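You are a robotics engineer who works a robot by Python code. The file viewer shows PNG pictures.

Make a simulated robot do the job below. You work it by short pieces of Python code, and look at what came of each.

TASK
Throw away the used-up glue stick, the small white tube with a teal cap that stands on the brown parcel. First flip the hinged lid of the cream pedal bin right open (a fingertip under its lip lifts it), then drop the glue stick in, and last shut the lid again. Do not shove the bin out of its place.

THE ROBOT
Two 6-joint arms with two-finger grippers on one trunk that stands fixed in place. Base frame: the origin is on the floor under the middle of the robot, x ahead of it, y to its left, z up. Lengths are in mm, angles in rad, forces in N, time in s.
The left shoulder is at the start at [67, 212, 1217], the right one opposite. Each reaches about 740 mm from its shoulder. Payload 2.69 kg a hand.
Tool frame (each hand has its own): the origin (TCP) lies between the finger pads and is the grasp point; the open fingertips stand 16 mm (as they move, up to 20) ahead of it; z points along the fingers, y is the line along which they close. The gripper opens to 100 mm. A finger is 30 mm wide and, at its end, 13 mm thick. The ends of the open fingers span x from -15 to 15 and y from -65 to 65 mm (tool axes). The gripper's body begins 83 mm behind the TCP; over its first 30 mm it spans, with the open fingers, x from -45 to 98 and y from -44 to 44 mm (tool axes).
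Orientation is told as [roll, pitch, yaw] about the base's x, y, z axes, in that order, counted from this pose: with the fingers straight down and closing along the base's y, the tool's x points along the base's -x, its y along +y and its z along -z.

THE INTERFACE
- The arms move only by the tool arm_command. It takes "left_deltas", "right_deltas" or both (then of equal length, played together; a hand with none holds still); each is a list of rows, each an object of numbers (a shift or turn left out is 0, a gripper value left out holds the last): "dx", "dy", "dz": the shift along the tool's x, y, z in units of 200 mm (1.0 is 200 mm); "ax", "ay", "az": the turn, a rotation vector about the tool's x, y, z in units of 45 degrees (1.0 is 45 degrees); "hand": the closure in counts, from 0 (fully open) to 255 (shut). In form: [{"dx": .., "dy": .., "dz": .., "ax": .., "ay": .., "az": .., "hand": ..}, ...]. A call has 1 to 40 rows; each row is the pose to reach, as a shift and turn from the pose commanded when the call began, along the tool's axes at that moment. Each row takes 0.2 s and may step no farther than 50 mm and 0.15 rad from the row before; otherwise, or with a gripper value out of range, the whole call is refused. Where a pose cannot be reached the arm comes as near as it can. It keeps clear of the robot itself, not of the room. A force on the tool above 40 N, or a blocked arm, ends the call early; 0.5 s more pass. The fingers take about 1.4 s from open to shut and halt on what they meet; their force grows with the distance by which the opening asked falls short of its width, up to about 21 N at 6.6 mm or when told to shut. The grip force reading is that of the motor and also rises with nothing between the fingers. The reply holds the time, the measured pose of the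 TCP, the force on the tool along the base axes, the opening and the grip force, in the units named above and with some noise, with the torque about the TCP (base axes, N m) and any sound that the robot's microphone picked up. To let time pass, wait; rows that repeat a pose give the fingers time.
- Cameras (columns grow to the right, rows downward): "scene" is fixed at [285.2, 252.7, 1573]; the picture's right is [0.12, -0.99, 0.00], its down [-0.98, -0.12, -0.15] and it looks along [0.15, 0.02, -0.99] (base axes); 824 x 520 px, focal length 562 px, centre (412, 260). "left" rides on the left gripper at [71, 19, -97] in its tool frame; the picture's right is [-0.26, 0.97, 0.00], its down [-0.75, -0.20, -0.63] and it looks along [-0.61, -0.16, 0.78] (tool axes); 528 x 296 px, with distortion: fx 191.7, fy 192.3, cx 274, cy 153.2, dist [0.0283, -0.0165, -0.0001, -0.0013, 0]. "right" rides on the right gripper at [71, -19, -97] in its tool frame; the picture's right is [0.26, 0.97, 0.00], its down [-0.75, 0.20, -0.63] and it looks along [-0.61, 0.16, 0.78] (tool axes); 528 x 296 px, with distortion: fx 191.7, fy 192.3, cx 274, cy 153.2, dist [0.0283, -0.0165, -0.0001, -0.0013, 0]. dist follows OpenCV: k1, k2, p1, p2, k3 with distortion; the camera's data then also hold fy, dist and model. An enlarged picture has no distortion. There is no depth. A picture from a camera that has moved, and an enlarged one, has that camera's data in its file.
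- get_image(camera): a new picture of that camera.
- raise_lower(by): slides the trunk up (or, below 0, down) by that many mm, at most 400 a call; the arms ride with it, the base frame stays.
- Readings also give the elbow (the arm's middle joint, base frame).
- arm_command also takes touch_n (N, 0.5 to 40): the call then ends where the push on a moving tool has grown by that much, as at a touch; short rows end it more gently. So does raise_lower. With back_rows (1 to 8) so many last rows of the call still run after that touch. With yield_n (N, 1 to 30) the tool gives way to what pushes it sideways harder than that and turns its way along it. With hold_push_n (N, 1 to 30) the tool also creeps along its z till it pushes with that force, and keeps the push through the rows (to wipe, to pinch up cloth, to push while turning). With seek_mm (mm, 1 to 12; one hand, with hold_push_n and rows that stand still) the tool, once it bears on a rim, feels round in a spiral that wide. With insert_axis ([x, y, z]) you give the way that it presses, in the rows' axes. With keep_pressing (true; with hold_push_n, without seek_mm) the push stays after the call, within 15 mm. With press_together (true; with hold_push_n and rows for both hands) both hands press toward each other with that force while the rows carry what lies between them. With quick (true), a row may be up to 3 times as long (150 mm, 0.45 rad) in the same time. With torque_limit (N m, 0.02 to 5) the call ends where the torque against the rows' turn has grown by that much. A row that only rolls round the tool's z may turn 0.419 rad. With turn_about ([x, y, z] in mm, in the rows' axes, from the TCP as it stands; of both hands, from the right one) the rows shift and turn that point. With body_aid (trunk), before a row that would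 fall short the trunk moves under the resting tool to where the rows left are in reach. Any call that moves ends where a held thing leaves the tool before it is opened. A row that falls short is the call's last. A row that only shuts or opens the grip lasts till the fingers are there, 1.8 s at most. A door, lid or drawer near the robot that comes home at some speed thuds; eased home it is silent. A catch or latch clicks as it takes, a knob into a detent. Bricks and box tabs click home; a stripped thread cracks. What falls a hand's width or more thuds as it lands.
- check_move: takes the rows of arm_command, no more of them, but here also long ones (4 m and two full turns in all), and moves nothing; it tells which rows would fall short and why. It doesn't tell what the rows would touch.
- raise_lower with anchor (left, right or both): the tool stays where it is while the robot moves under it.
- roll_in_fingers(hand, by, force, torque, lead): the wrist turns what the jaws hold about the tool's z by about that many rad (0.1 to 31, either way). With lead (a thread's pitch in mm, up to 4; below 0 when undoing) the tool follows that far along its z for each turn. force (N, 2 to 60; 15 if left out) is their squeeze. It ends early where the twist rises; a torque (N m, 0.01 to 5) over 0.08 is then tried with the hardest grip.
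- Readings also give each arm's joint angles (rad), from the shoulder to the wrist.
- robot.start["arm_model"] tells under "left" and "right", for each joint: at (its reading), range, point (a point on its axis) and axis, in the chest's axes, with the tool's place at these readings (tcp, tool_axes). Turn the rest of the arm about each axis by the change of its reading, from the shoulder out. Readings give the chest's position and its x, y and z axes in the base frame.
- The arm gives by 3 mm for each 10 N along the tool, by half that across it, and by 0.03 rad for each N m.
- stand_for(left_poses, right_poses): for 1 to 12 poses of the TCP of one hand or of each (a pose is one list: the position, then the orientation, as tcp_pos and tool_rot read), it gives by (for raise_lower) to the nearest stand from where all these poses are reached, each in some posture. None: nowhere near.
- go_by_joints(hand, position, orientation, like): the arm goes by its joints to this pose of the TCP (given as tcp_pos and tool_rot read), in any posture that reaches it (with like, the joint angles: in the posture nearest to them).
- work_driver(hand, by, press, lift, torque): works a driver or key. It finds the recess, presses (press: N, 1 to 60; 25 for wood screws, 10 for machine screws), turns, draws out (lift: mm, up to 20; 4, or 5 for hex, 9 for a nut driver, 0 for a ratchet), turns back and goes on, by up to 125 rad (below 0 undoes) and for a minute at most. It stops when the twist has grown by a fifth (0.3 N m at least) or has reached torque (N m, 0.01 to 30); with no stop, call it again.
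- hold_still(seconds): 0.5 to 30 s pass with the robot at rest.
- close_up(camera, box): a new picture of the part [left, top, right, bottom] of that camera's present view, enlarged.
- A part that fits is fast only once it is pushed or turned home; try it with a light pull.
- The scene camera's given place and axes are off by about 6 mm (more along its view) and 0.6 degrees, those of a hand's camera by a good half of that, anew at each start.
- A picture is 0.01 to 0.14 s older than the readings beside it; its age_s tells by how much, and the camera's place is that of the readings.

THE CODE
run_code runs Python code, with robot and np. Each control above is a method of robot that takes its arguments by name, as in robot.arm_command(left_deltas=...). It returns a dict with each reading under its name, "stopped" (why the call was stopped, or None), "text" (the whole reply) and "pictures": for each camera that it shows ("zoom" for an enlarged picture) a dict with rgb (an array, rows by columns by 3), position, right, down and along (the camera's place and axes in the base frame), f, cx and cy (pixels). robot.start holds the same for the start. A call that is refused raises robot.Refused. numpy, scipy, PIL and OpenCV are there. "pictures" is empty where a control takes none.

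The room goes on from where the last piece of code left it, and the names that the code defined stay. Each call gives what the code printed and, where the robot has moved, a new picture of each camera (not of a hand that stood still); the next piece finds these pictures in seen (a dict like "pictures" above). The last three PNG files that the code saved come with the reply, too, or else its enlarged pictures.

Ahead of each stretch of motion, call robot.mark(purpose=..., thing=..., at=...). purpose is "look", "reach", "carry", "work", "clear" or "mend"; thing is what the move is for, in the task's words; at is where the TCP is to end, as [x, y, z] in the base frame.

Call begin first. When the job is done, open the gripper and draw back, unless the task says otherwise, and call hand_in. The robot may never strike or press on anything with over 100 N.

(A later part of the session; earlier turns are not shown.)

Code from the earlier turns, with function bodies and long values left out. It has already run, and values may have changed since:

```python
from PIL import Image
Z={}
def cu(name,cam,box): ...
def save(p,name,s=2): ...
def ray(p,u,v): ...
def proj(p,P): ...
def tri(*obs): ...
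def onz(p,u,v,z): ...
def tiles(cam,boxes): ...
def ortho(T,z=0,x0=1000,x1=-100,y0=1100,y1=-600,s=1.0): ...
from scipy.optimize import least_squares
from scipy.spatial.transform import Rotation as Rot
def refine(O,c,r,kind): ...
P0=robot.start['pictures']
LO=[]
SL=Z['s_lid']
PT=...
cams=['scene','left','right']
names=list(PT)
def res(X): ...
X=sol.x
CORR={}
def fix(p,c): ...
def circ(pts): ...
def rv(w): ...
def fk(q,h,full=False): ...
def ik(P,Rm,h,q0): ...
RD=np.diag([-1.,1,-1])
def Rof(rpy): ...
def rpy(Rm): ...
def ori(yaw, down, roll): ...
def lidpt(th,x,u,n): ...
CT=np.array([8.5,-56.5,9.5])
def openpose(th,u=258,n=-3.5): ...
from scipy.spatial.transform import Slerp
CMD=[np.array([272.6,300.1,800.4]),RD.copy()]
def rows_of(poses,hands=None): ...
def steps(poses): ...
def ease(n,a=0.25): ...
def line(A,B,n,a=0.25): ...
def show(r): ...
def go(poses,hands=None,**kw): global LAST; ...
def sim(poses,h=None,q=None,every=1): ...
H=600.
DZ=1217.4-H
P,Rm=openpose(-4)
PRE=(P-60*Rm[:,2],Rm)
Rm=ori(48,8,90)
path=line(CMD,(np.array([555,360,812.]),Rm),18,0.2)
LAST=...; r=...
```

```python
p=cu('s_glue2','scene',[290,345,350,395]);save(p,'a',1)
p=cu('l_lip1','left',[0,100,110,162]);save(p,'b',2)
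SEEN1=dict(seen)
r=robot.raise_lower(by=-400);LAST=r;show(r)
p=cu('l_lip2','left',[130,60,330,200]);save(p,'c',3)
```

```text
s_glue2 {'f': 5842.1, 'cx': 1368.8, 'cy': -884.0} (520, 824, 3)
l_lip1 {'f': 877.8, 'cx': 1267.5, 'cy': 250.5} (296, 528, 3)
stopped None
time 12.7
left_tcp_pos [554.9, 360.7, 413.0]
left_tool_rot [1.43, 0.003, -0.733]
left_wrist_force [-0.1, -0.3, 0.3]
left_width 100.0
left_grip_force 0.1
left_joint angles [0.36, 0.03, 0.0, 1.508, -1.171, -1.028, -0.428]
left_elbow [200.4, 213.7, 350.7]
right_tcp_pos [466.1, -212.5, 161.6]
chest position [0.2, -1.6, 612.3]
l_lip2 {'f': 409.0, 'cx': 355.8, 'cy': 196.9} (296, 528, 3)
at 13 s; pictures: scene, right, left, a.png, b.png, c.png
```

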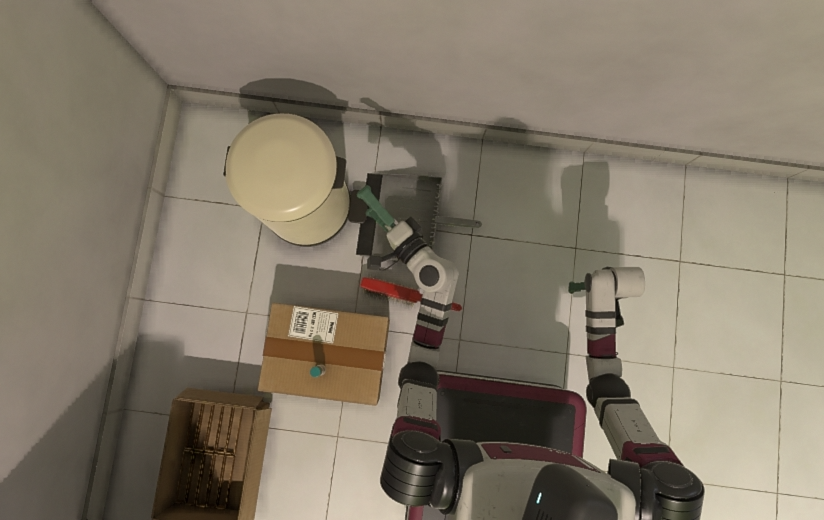

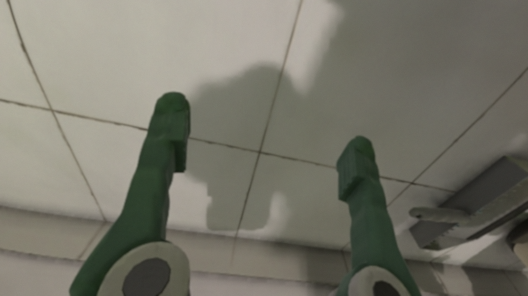

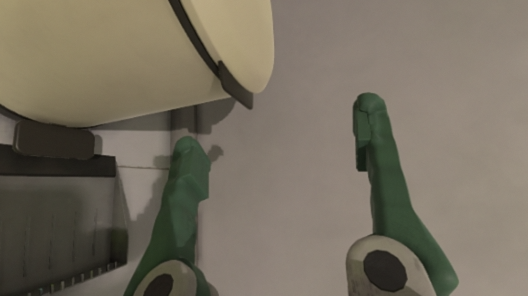

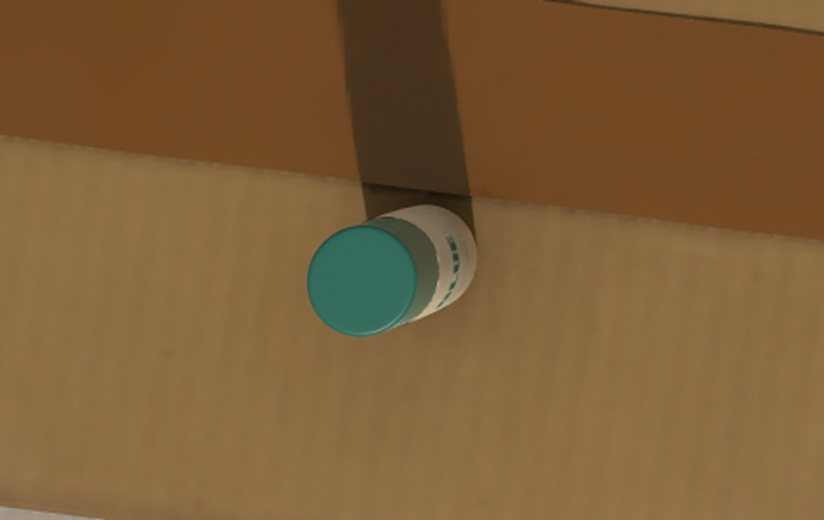

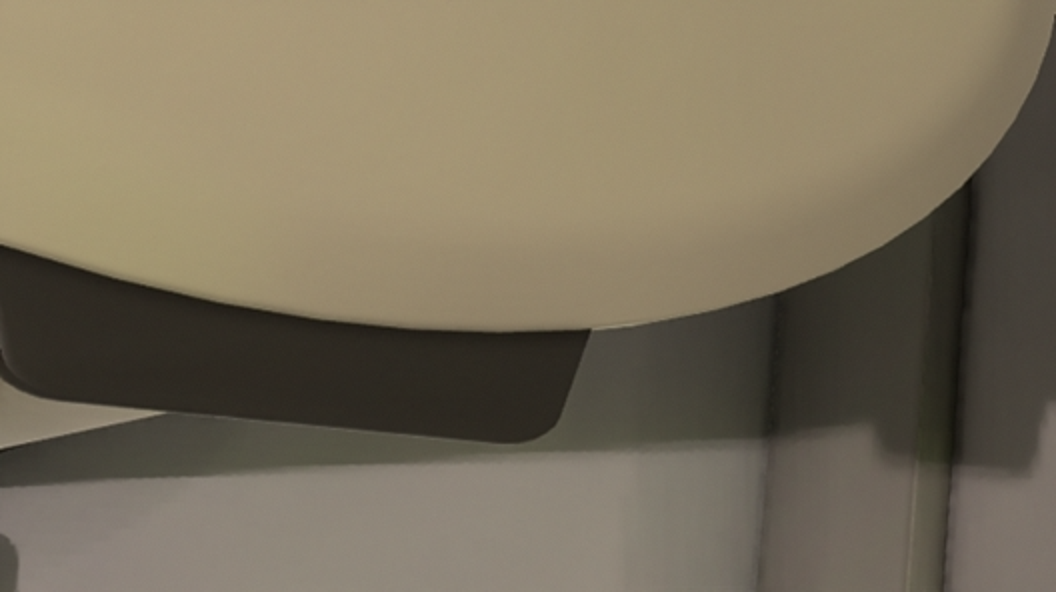

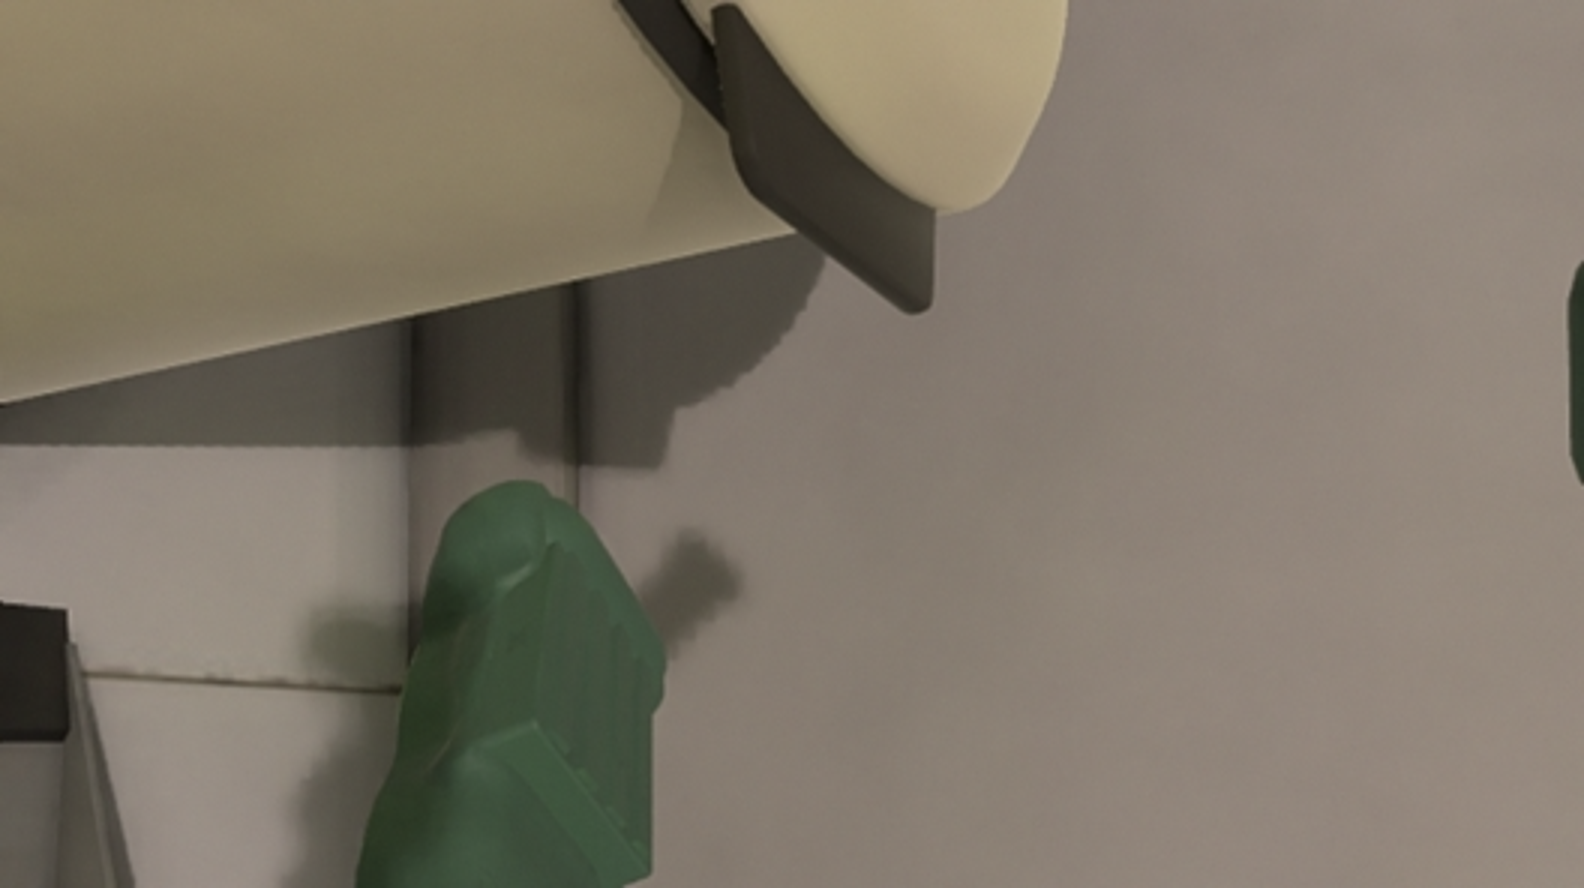

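```python
L1,L2=Z['l_lip1'],Z['l_lip2']
print(proj(fix(L2,'left'),[X[22:25],X[25:28]])*3,proj(fix(L1,'left'),[X[25:28]])*2)
PT['lipnr'].append(('left',L2,738/3,7/3));PT['lipfr']+=[('left',L2,936/3,209/3),('left',L1,591/2,329/2)]
views={id(L1):0,id(L2):1}
def res2(X):
    r=[];C={};CC={}
    for k,c in enumerate(cams):
        t=X[6*k:6*k+3];w=X[6*k+3:6*k+6];C[c]=(P0[c]['position']+t,Rot.from_rotvec(w).as_matrix())
        B=np.stack([P0[c]['right'],P0[c]['down'],P0[c]['along']],1);CC[c]=(B.T@t,B.T@w)
        r+=list(t/(5 if c=='scene' else 2.5))+list(w/np.radians(.45 if c=='scene' else .28))
    gx,gy,ga,gp=X[18:22];r+=[ga/0.002,(gp-300)/.5]
    for cam,kind,idx,d in LO:
        o,Rm=C[cam];d=Rm@d;P=o-d*o[2]/d[2]
        x=P[0]+ga*P[1];y=P[1]-ga*P[0]
        r.append(((x-gx-idx*gp) if kind=='x' else (y-gy-idx*gp))/0.7)
    for k,n in enumerate(names):
        P=X[22+3*k:25+3*k]
        for cam,p,u,v in PT[n]:
            B=np.stack([p['right'],p['down'],p['along']],1);t,w=CC[cam]
            o=p['position']+B@t;d=rv(B@w)@ray(p,u,v)[1];r+=list(np.cross(d,P-o)/(0.7 if cam=='scene' else 0.5+0.0015*np.linalg.norm(P-o)))
    return np.array(r)
sol=least_squares(res2,X,x_scale='jac');X=sol.x;sd=np.sqrt(np.diag(np.linalg.inv(sol.jac.T@sol.jac)))
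print(2*sol.cost)
for k,c in enumerate(cams):
    print(c,X[6*k:6*k+3],np.degrees(X[6*k+3:6*k+6]))
    B=np.stack([P0[c]['right'],P0[c]['down'],P0[c]['along']],1);CORR[c]=(B.T@X[6*k:6*k+3],B.T@X[6*k+3:6*k+6])
print(X[18:22])
for k,n in enumerate(names):print(n,X[22+3*k:25+3*k],sd[22+3*k:25+3*k])
fS=fix(SL,'scene');zl=(X[24]+X[27])/2
for n,(u,v) in dict(o1=(1331,462),o2=(1303,680),root=(1238,570),h1=(302,330),h2=(263,580)).items(): print(n,onz(fS,u/2,v/2,zl))
print(onz(fix(L1,'left'),300/2,424/2,zl),onz(fix(L1,'left'),300/2,316/2,zl))
p=cu('l_bin2','left',[100,0,300,112]);save(p,'a',3)
print([(n,p['position']) for n,p in Z.items() if n.startswith('l_')])
```

```text
[[749.608  16.807]
 [950.643 219.276]] [[612.548 337.697]]
24.322687962325567
scene [-4.062  1.402  8.364] [-0.798  0.335  0.459]
left [-0.572  0.297 -2.124] [-0.349  0.309 -0.135]
right [ 1.911  2.974 -4.45 ] [ 0.188  0.036 -0.152]
[598.317 100.378   0.001 300.1  ]
lipnr [591.097 459.304 354.84 ] [1.858 1.173 1.404]
lipfr [668.299 461.034 354.844] [1.792 1.059 1.37 ]
lab1 [328.043 542.478 151.641] [1.88  1.602 3.425]
lab2 [251.247 544.336 151.689] [1.924 1.651 3.585]
lab3 [324.331 428.926 151.295] [2.132 2.255 3.798]
lab4 [248.327 430.976 151.497] [2.138 2.27  3.878]
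c1 [329.256 599.589 147.98 ] [1.916 1.718 3.49 ]
c2 [329.622 302.768 148.431] [2.058 1.894 3.498]
o1 [659.3 435.1 354.8]
o2 [600.5 433.9 354.8]
root [627.4 454.9 354.8]
h1 [659.6 705.8 354.8]
h2 [591.9 704.3 354.8]
[628.8 433.4 354.8] [627.  453.9 354.8]
l_bin2 {'f': 511.2, 'cx': 458.6, 'cy': 403.7} (296, 528, 3)
[('l_bin', array([203.2, 320.1, 897.3])), ('l_par', array([203.2, 320.1, 897.3])), ('l_rf', array([203.2, 320.1, 897.3])), ('l_f', array([203.2, 320.1, 897.3])), ('l_lip1', array([439.6, 337.7, 846.2])), ('l_lip2', array([439.4, 338.1, 444.7])), ('l_bin2', array([439.4, 338.1, 444.7]))]
at 13 s; pictures: a.png
```

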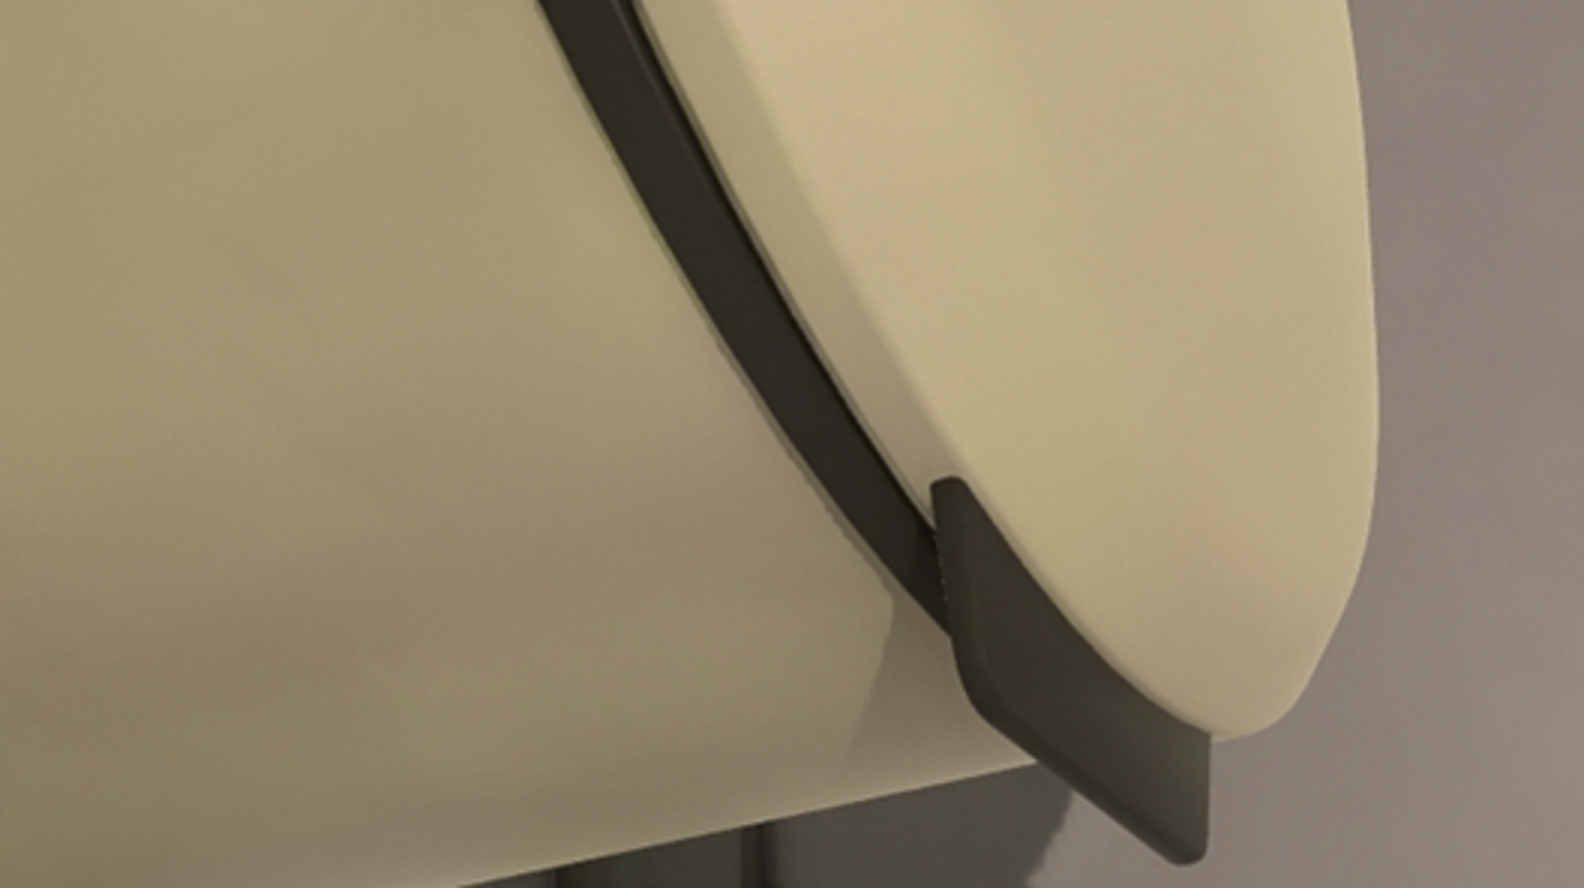

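```python
HY,HZ=704.,347.
CMD[0]=np.array([555,360.4,412.6])
def openpose(th,u=262,n=-2.5):
    x=np.interp(th,[0,50,100],[625,620,608])
    Rm=ori(np.interp(th,[0,100],[48,46]),np.interp(th,[0,100],[8,0]),90)
    return lidpt(th,x,u,n)-Rm@CT,Rm
def bez(pts,R0,R1,n,a=0.3):
    from math import comb
    pts=np.array(pts,float);m=len(pts)-1;t=np.linspace(0,1,500)
    c=sum(comb(m,i)*((1-t)**(m-i)*t**i)[:,None]*pts[i] for i in range(m+1))
    s=np.r_[0,np.cumsum(np.linalg.norm(np.diff(c,axis=0),axis=1))];s/=s[-1]
    sl=Slerp([0,1],Rot.from_matrix([R0,R1]))
    return [(np.array([np.interp(e,s,c[:,k]) for k in range(3)]),sl(min(e,1)).as_matrix()) for e in ease(n,a)]
P,Rm=openpose(-2)
robot.mark(purpose="reach",thing="lip of the pedal bin's lid",at=P.round().tolist())
path=bez([CMD[0],P+[-40,-44,0],P],CMD[1],Rm,9)
print(steps(path),P)
r=go(path)
p=cu('l_lip3','left',[110,70,290,220]);save(p,'a',2)
p=cu('s_lip3','scene',[300,140,400,210]);save(p,'b',1)
```

```text
(np.float64(17.287343096305673), 3.0286876177925803e-16) [630.283 435.412 392.63 ]
stopped None
time 14.8
left_tcp_pos [631.4, 435.7, 393.0]
left_tool_rot [1.429, 0.001, -0.73]
left_wrist_force [0.2, -0.4, -0.8]
left_width 100.0
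left_grip_force 0.1
left_joint angles [0.574, 0.271, 0.0, 0.984, -1.122, -0.86, -0.105]
left_elbow [258.2, 270.2, 397.1]
right_tcp_pos [466.1, -212.5, 161.2]
chest position [0.1, -1.6, 612.6]
left joints allow a turn about the tool's z of [2.793, -2.967]
err [1.117 0.288 0.37 ] [-0.001  0.002  0.003]
l_lip3 {'f': 381.2, 'cx': 408.6, 'cy': 164.0} (296, 528, 3)
s_lip3 {'f': 4173.0, 'cx': 872.6, 'cy': 891.4} (520, 824, 3)
at 15 s; pictures: scene, left, a.png, b.png
```

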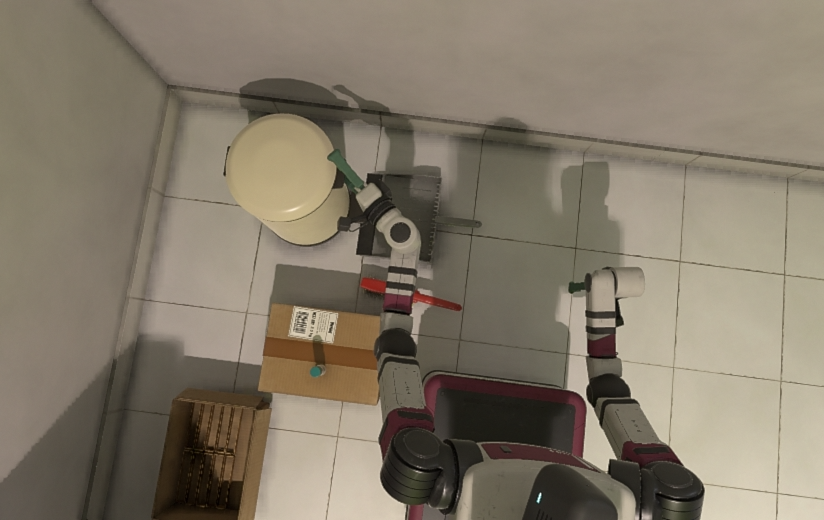

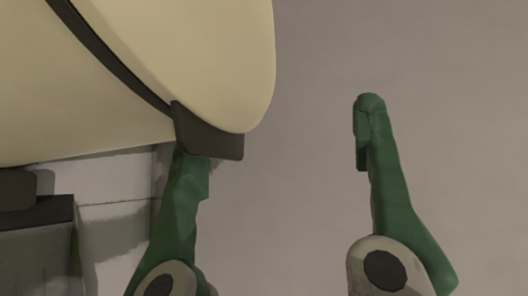

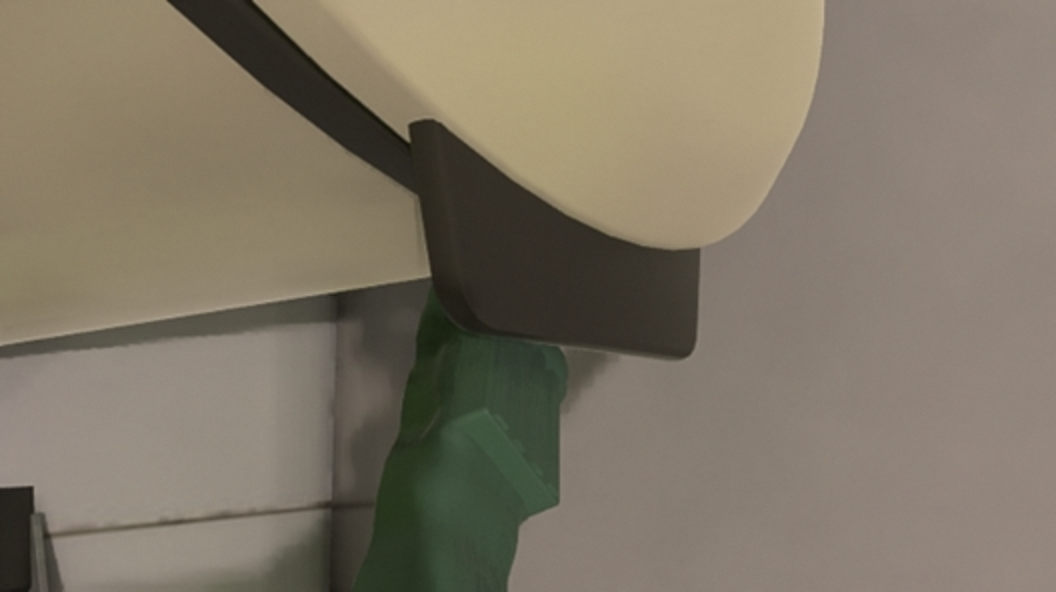

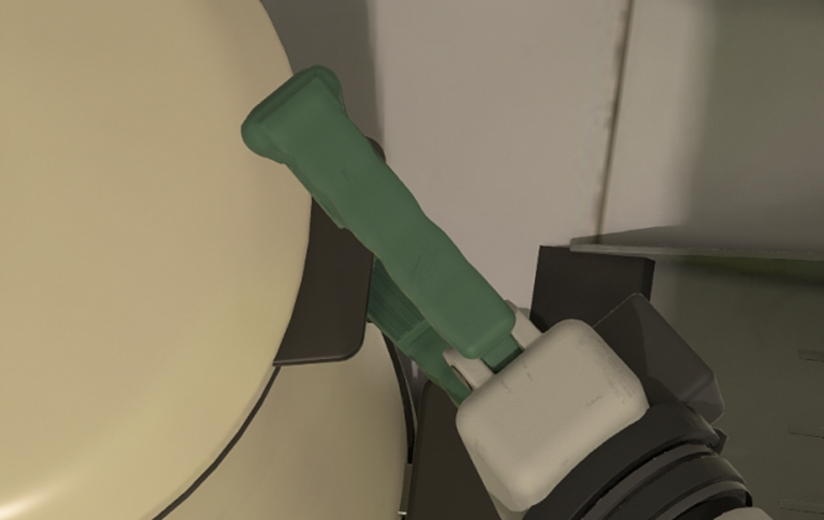

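```python
L3=fix(Z['l_lip3'],'left');S3=fix(Z['s_lip3'],'scene')
print(tri((L3,435/2,120/2),(S3,274,362)),proj(L3,[X[22:25]])*2)
Pm,Rm=np.array(LAST['left_tcp_pos']),Rof(LAST['left_tool_rot'])
print('upper finger corners',proj(S3,[Pm+Rm@np.array(v) for v in [(15,58,16),(-15,58,16),(8.5,58,9.5)]]))
path=[openpose(-2+47*s) for s in ease(16,0.25)]
print(steps(path))
robot.mark(purpose="work",thing="lid of the pedal bin",at=openpose(94)[0].round().tolist())
r=go(path)
p=cu('l_lip4','left',[110,50,330,220]);save(p,'a',2)
p=cu('s_lip4','scene',[200,90,380,240]);save(p,'b',2)
```

```text
(array([591.7, 459.9, 354.4]), [0.4, 0.4]) [[435.06  125.433]]
upper finger corners [[239.999 119.316]
 [322.095  52.442]
 [272.07  120.48 ]]
(np.float64(17.87740155329478), 0.00563700479180861)
stopped None
time 18.3
left_tcp_pos [623.2, 506.9, 587.4]
left_tool_rot [1.495, 0.001, -0.75]
left_wrist_force [1.0, 0.7, -0.4]
left_width 100.0
left_grip_force 0.1
left_joint angles [0.745, 0.571, 0.0, 1.34, -0.565, -1.065, -0.658]
left_elbow [292.6, 340.2, 463.6]
right_tcp_pos [466.1, -212.7, 161.1]
chest position [0.2, -1.5, 612.6]
left joints allow a turn about the tool's z of [2.269, -3.665]
err [-0.029 -0.521 -0.157] [ 0.001  0.    -0.001]
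l_lip4 {'f': 337.1, 'cx': 356.7, 'cy': 179.5} (296, 528, 3)
s_lip4 {'f': 1947.4, 'cx': 834.9, 'cy': 589.3} (520, 824, 3)
at 18 s; pictures: scene, left, a.png, b.png
```

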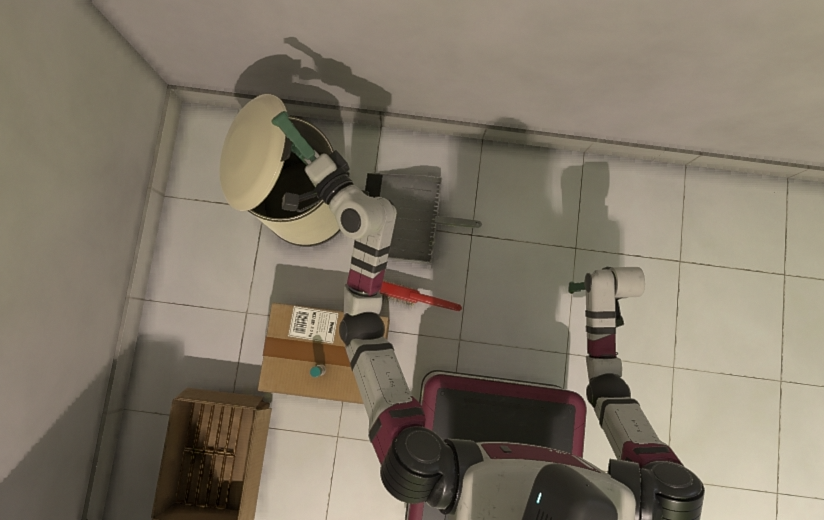

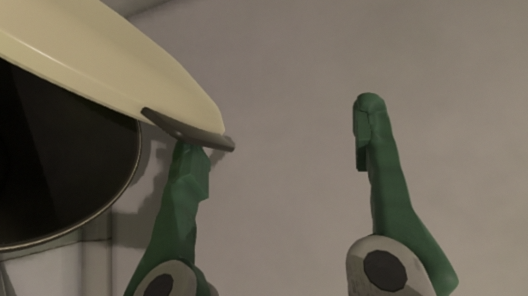

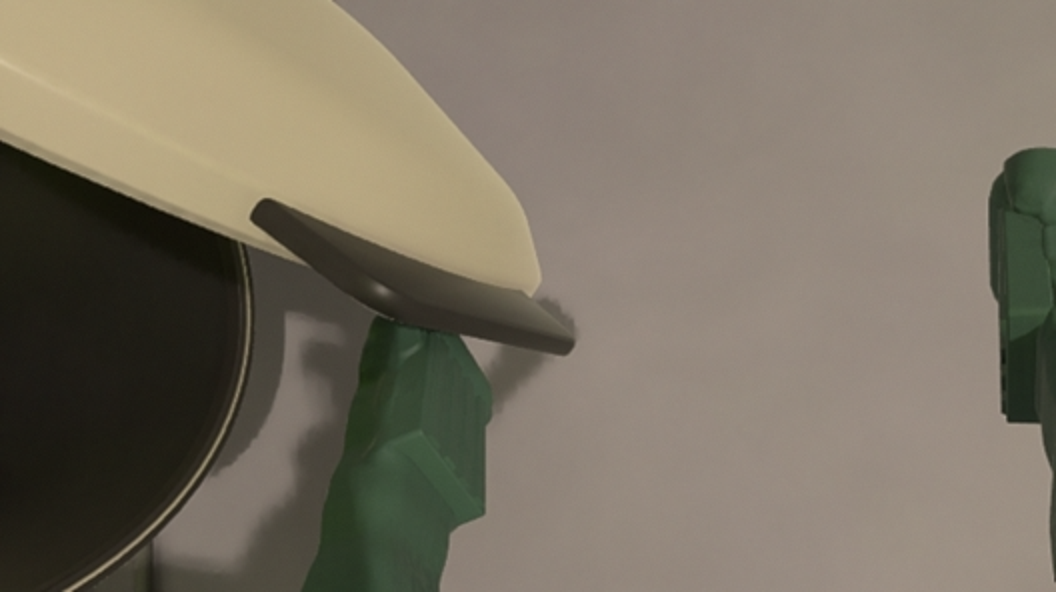

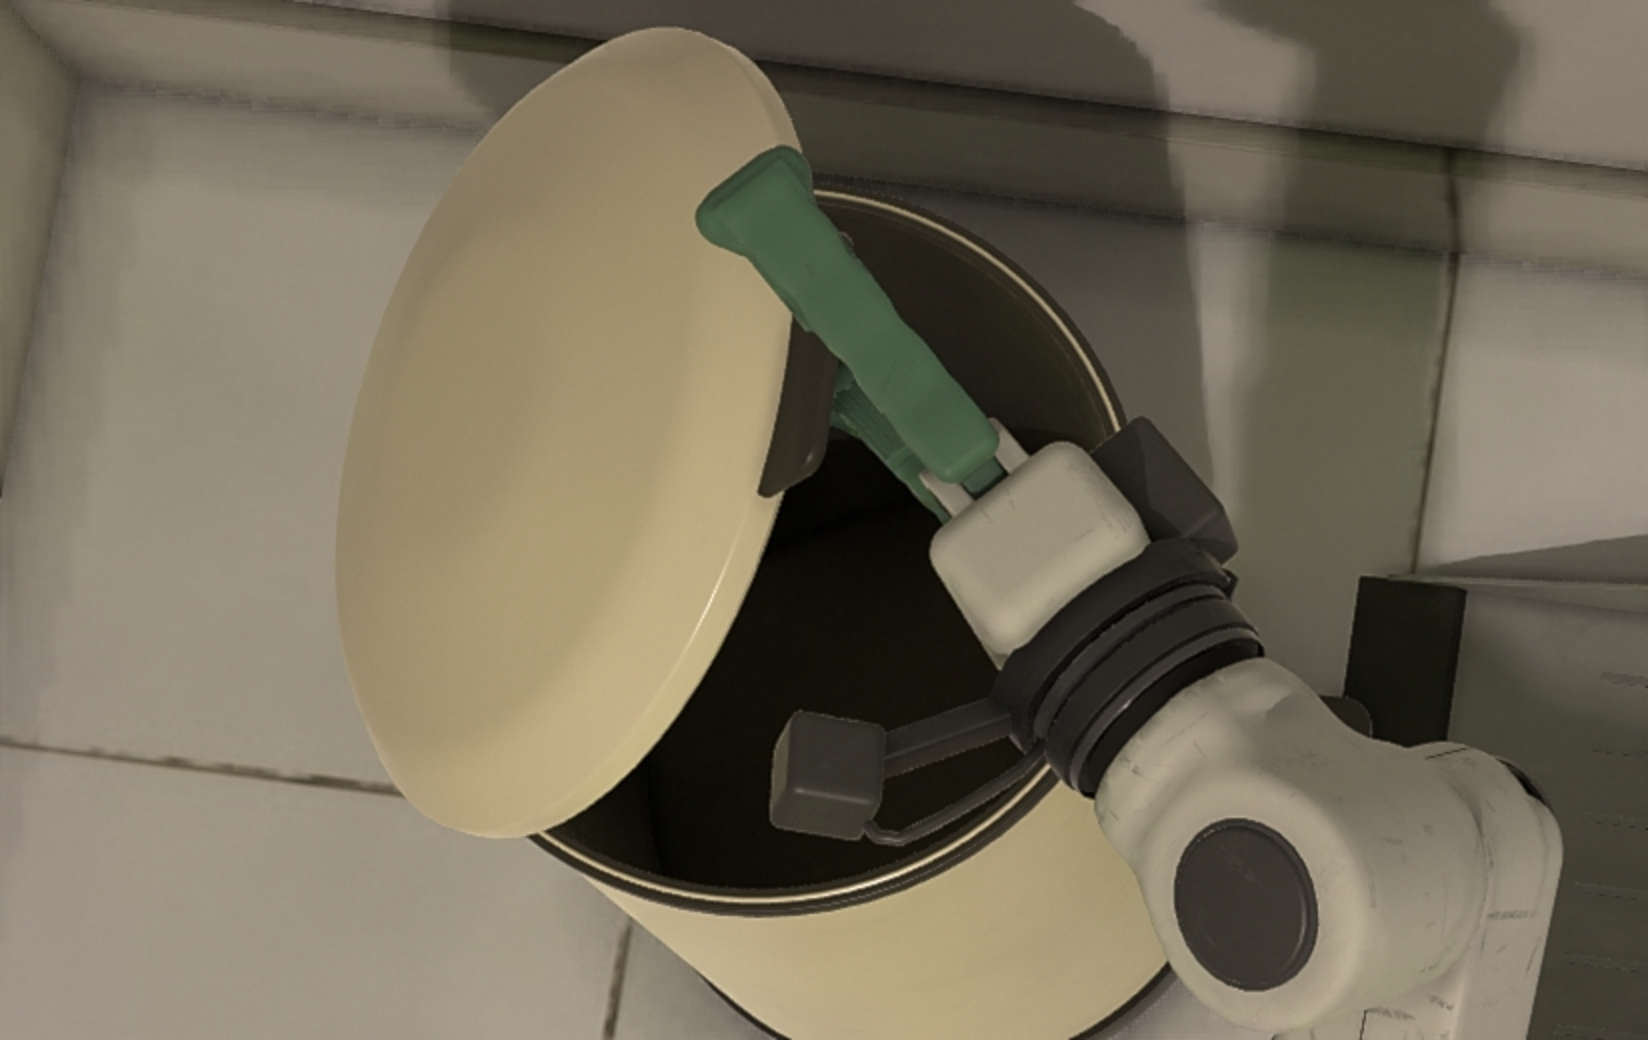

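```python
L4=fix(Z['l_lip4'],'left');S4=fix(Z['s_lip4'],'scene')
A,e=tri((L4,270/2,198/2),(S4,758/2,492/2));print(A,e)
def polar(P):
    return np.hypot(P[1]-HY,P[2]-HZ),np.degrees(np.arctan2(P[2]-HZ,HY-P[1]))
def onx(p,u,v,x):
    o,d=ray(p,u,v);return (o+d*(x-o[0])/d[0]).round(1)
print(polar(A),polar([591.7,459.9,354.4]),polar(onx(L4,270/2,198/2,590.4)))
path=[openpose(45+50*s) for s in ease(17,0.25)]
sim(path,every=2)
print(robot.check_move(left_deltas=rows_of(path))['text'])
```

```text
[589.6 536.7 528.2] [0.6, 0.6]
(np.float64(246.62264697306287), np.float64(47.28404424468495)) (np.float64(244.2121413853128), np.float64(1.736415216627667)) (np.float64(245.00044897918048), np.float64(47.315725274868875))
0 [623. 509. 589.] [ 0.74  0.57  0.    1.34 -0.56 -1.06 -0.65] 0.0 [[290.0, 340.0, 464.0], [484.0, 359.0, 605.0]]
2 [623. 521. 601.] [ 0.76  0.61  0.    1.33 -0.52 -1.05 -0.67] 0.0 [[291.0, 349.0, 472.0], [483.0, 371.0, 615.0]]
4 [621. 546. 621.] [ 0.78  0.69  0.    1.29 -0.45 -1.02 -0.68] 0.0 [[290.0, 365.0, 489.0], [481.0, 397.0, 633.0]]
6 [618. 577. 639.] [ 0.81  0.77  0.    1.22 -0.38 -0.96 -0.7 ] 0.0 [[288.0, 381.0, 507.0], [478.0, 428.0, 649.0]]
8 [616. 609. 652.] [ 0.84  0.84  0.    1.12 -0.31 -0.86 -0.71] 0.0 [[286.0, 394.0, 525.0], [475.0, 461.0, 660.0]]
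10 [614. 644. 661.] [ 0.88  0.9   0.    0.98 -0.27 -0.74 -0.73] 0.0 [[286.0, 403.0, 543.0], [472.0, 495.0, 667.0]]
12 [611. 679. 665.] [ 0.95  0.94  0.    0.77 -0.25 -0.57 -0.74] 0.0 [[290.0, 406.0, 564.0], [469.0, 531.0, 669.0]]
14 [610. 704. 665.] [ 1.05  0.95  0.    0.55 -0.29 -0.4  -0.75] 0.0 [[298.0, 403.0, 587.0], [468.0, 556.0, 667.0]]
16 [609. 712. 665.] [ 1.1   0.96  0.    0.42 -0.34 -0.32 -0.72] 0.0 [[302.0, 400.0, 600.0], [467.0, 564.0, 666.0]]
every row is in reach
at 18 s; pictures: scene
```

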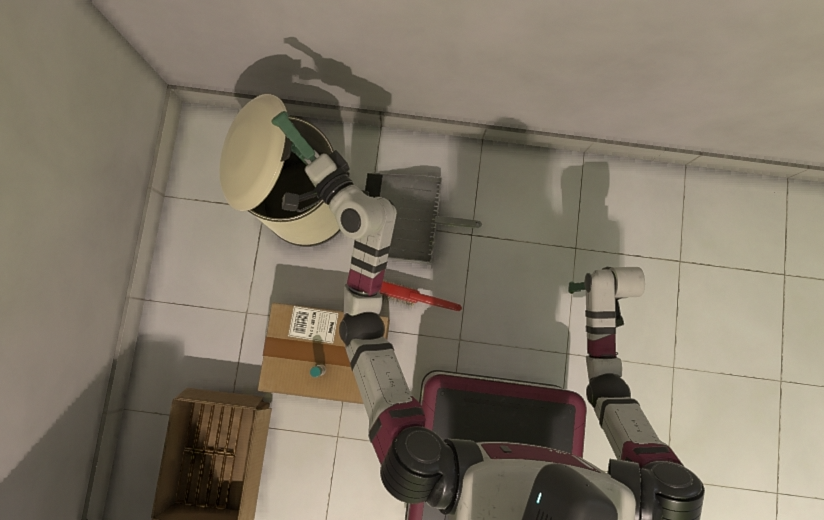

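```python
robot.mark(purpose="work",thing="lid of the pedal bin",at=path[-1][0].round().tolist())
r=go(path);print(r['text'][-400:])
p=cu('l_lip5','left',[0,20,260,220]);save(p,'a',2)
p=cu('s_lip5','scene',[130,70,360,240]);save(p,'b',2)
```

```text
stopped None
time 22.3
left_tcp_pos [611.8, 709.9, 663.2]
left_tool_rot [1.557, -0.005, -0.773]
left_wrist_force [1.6, -4.9, 0.0]
left_width 100.0
left_grip_force 0.1
left_joint angles [1.101, 0.956, 0.0, 0.431, -0.311, -0.33, -0.745]
left_elbow [302.7, 399.9, 600.3]
right_tcp_pos [467.1, -211.5, 160.3]
chest position [0.3, -1.8, 612.6]
left joints allow a turn about the tool's z of [2.269, -3.665]
err [ 2.789 -1.99  -1.586] [-0.008  0.001 -0.007]
t: [-0.03, -0.01, 0.02]
right_width: 99.8
right_grip_force: 0.1
right_joint angles: [0.461, -0.035, 0.0, 1.248, -0.002, -1.688, 0.145]
right_elbow: [225.2, -189.6, 363.0]
left joints allow a turn about the tool's z of: [2.269, -3.665]
trunk travel left (down, up): [-170.0, 770.0]
chest position: [0.3, -1.8, 612.6]
chest axes: [[1.0, -0.0014, -0.0005], [0.0014, 1.0, 0.0005], [0.0005, -0.0005, 1.0]]
l_lip5 {'f': 275.3, 'cx': 419.4, 'cy': 198.9} (296, 528, 3)
s_lip5 {'f': 1718.3, 'cx': 922.8, 'cy': 581.2} (520, 824, 3)
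at 23 s; pictures: scene, left, a.png, b.png
```

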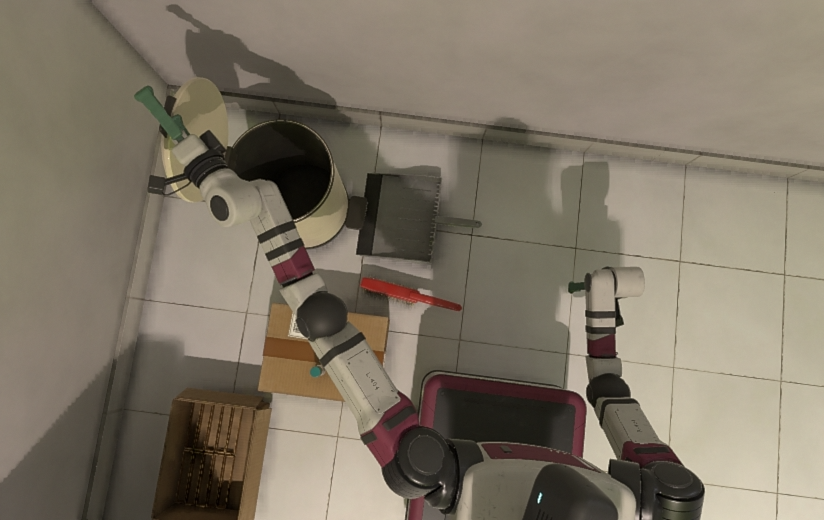

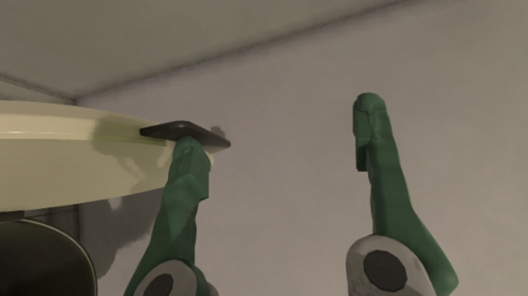

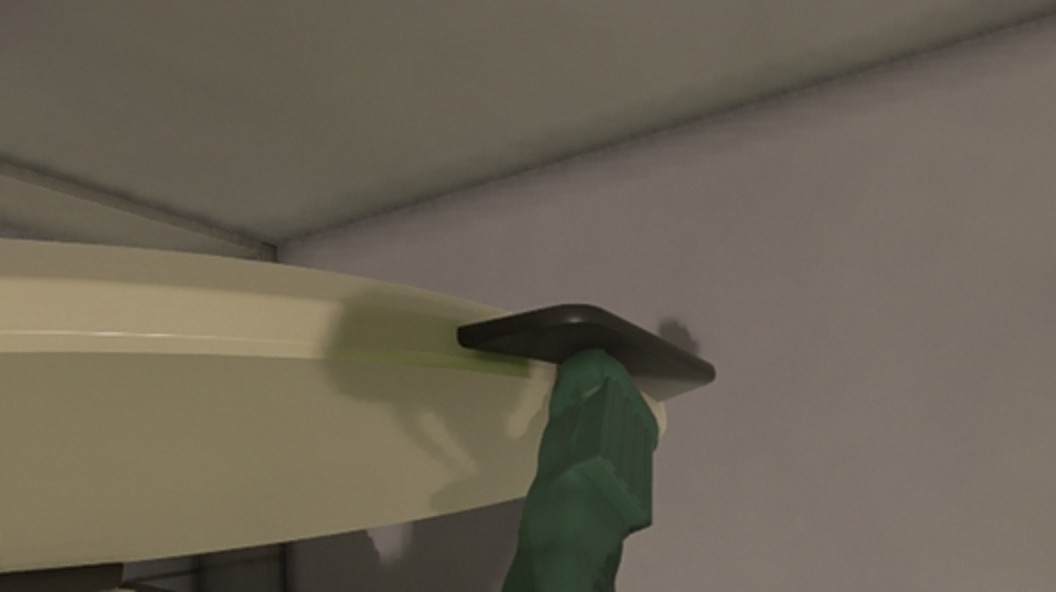

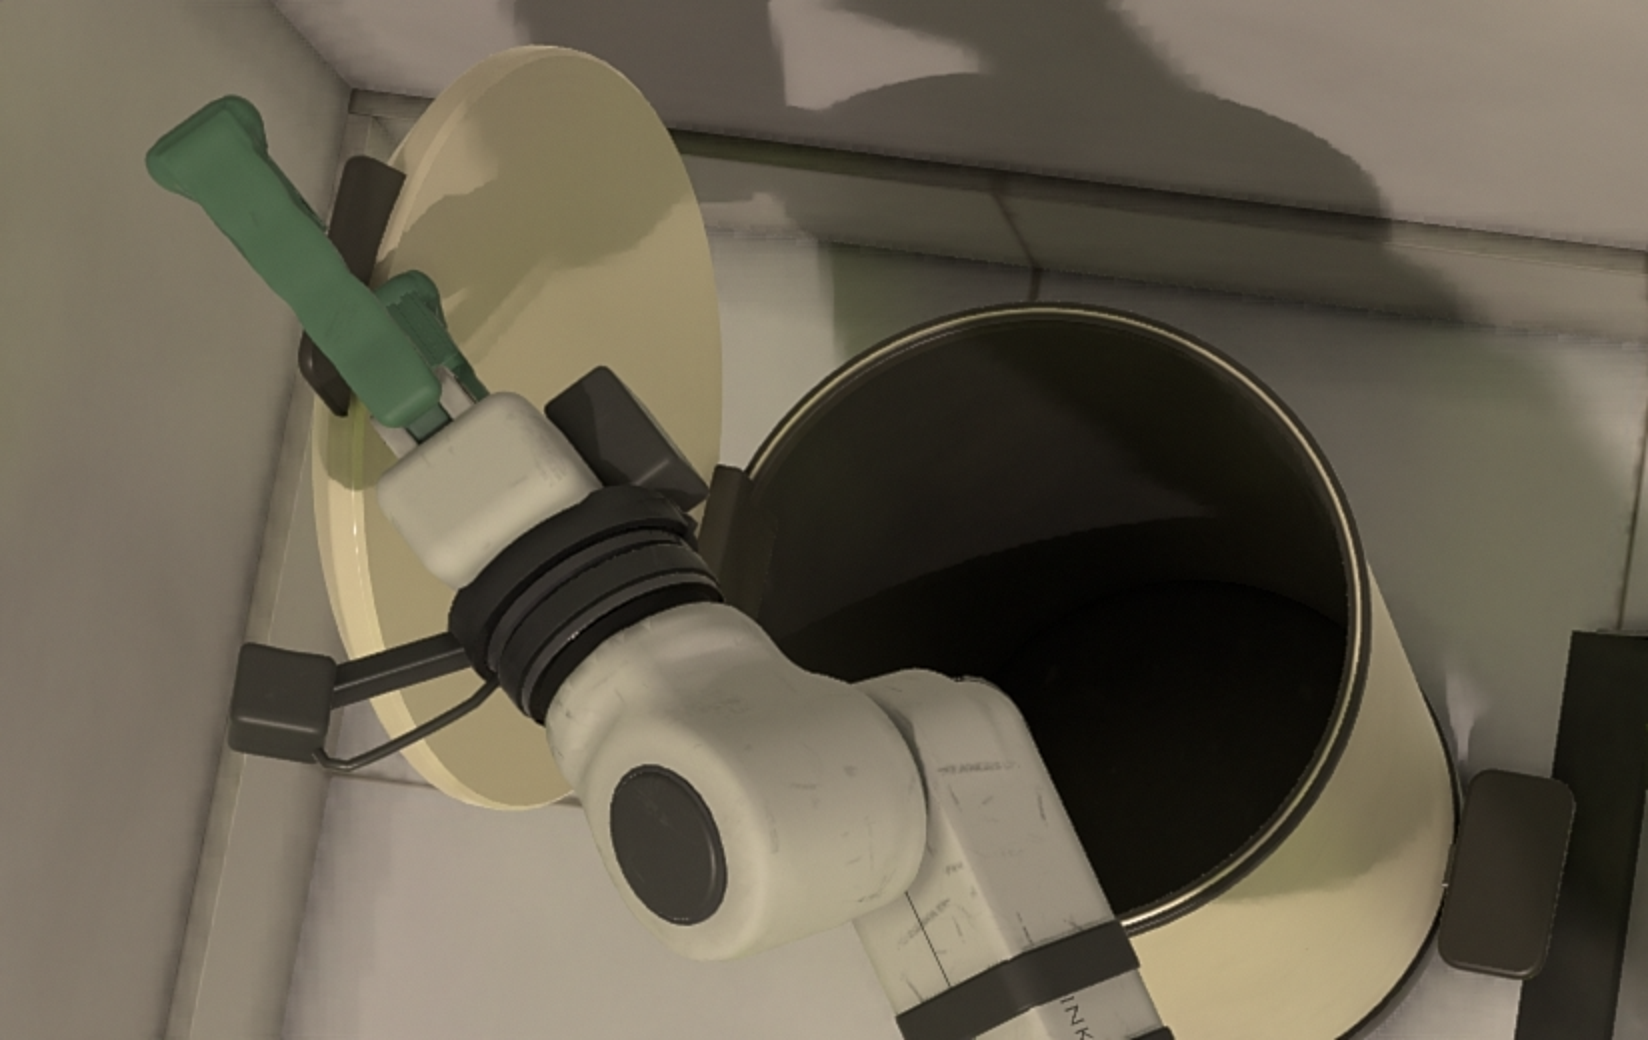

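```python
L5=fix(Z['l_lip5'],'left');S5=fix(Z['s_lip5'],'scene')
A,e=tri((L5,459/2,326/2),(S5,335/2,414/2));print(A,e,polar(A))
rim5=np.array([onz(S5,u/2,v/2,346) for u,v in [(1050,310),(850,368),(1250,381),(1358,620),(1290,810),(1150,915)]]);print(circ(rim5))
rim4=np.array([onz(S4,u/2,v/2,346) for u,v in [(830,194),(1000,262),(1115,425),(1000,810),(770,901),(560,845)]]);print(circ(rim4))
p=robot.close_up(camera="scene",box=[220,108,356,228])['pictures']['zoom']
a=np.asarray(p['rgb']).astype(float);b=np.asarray(Z['s_lid']['rgb']).astype(float)
Image.fromarray(np.hstack([a[260:,560:],b[260:,560:]]).astype(np.uint8)).resize((264*6,260*3),Image.BICUBIC).save('a.png')
print(LAST['text'][:600])
```

```text
[587.9 735.1 589.8] [0.1, 0.1] (np.float64(244.78368001155627), np.float64(97.2992112401495))
(array([618.912, 583.966, 120.43 ]), array([-0.354,  0.04 ,  0.563, -0.348, -0.051,  0.15 ]))
(array([627.567, 579.965, 120.153]), array([-0.395,  0.611, -0.137, -0.425,  0.479, -0.133]))
time: 22.3
left_tcp_pos: [611.8, 709.9, 663.2]
left_tool_rot: [1.557, -0.005, -0.773]
left_wrist_force: [1.6, -4.9, 0.0]
left_moment: [-0.31, -0.04, -0.05]
left_width: 100.0
left_grip_force: 0.1
left_joint angles: [1.101, 0.956, 0.0, 0.431, -0.311, -0.33, -0.745]
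left_elbow: [302.7, 399.9, 600.3]
right_tcp_pos: [467.1, -211.5, 160.3]
right_tool_rot: [0.0, -0.002, 0.0]
right_wrist_force: [0.8, -0.2, -0.1]
right_moment: [-0.03, -0.01, 0.02]
right_width: 99.8
right_grip_force: 0.1
right_joint angles: [0.461, -0.035, 0.0, 1.248, -0.002, -1.688, 0.145]
right_elbow: [225.2, -189.6, 363.0]
left joint
at 23 s; pictures: a.png
```

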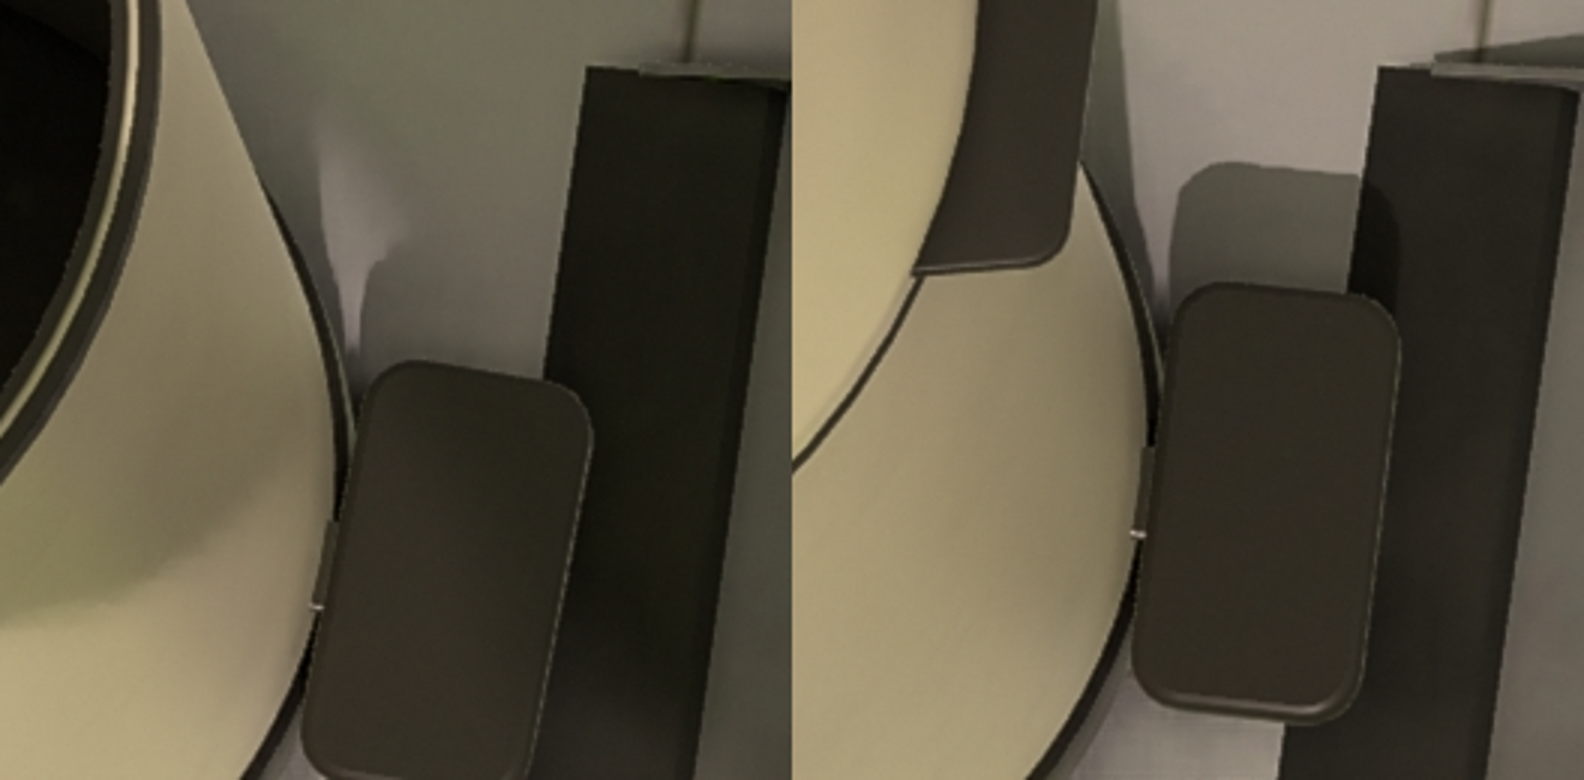

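```python
path=[openpose(t) for t in (94.6,94,93.2,92.2,91,89.3,87.3,85.3,84)]
robot.mark(purpose="clear",thing="lid of the pedal bin",at=path[-1][0].round().tolist())
r=go(path);print([l for l in r['text'].split('\n') if 'sound' in l or 'heard' in l])
p=cu('l_lip6','left',[0,20,260,220]);save(p,'a',2)
p=cu('s_lip6','scene',[130,70,360,240]);save(p,'b',2)
```

```text
stopped None
time 25.1
left_tcp_pos [613.0, 661.1, 662.4]
left_tool_rot [1.546, 0.0, -0.765]
left_wrist_force [0.4, 1.1, 0.7]
left_width 100.0
left_grip_force 0.1
left_joint angles [0.915, 0.92, 0.0, 0.885, -0.253, -0.658, -0.738]
left_elbow [285.8, 403.1, 552.1]
right_tcp_pos [467.1, -211.5, 160.5]
chest position [0.1, -1.4, 612.6]
left joints allow a turn about the tool's z of [2.269, -3.665]
err [ 0.7   -1.201 -1.602] [-0.002  0.002 -0.003]
[]
l_lip6 {'f': 275.3, 'cx': 419.4, 'cy': 198.9} (296, 528, 3)
s_lip6 {'f': 1718.3, 'cx': 922.8, 'cy': 581.2} (520, 824, 3)
at 25 s; pictures: scene, left, a.png, b.png
```

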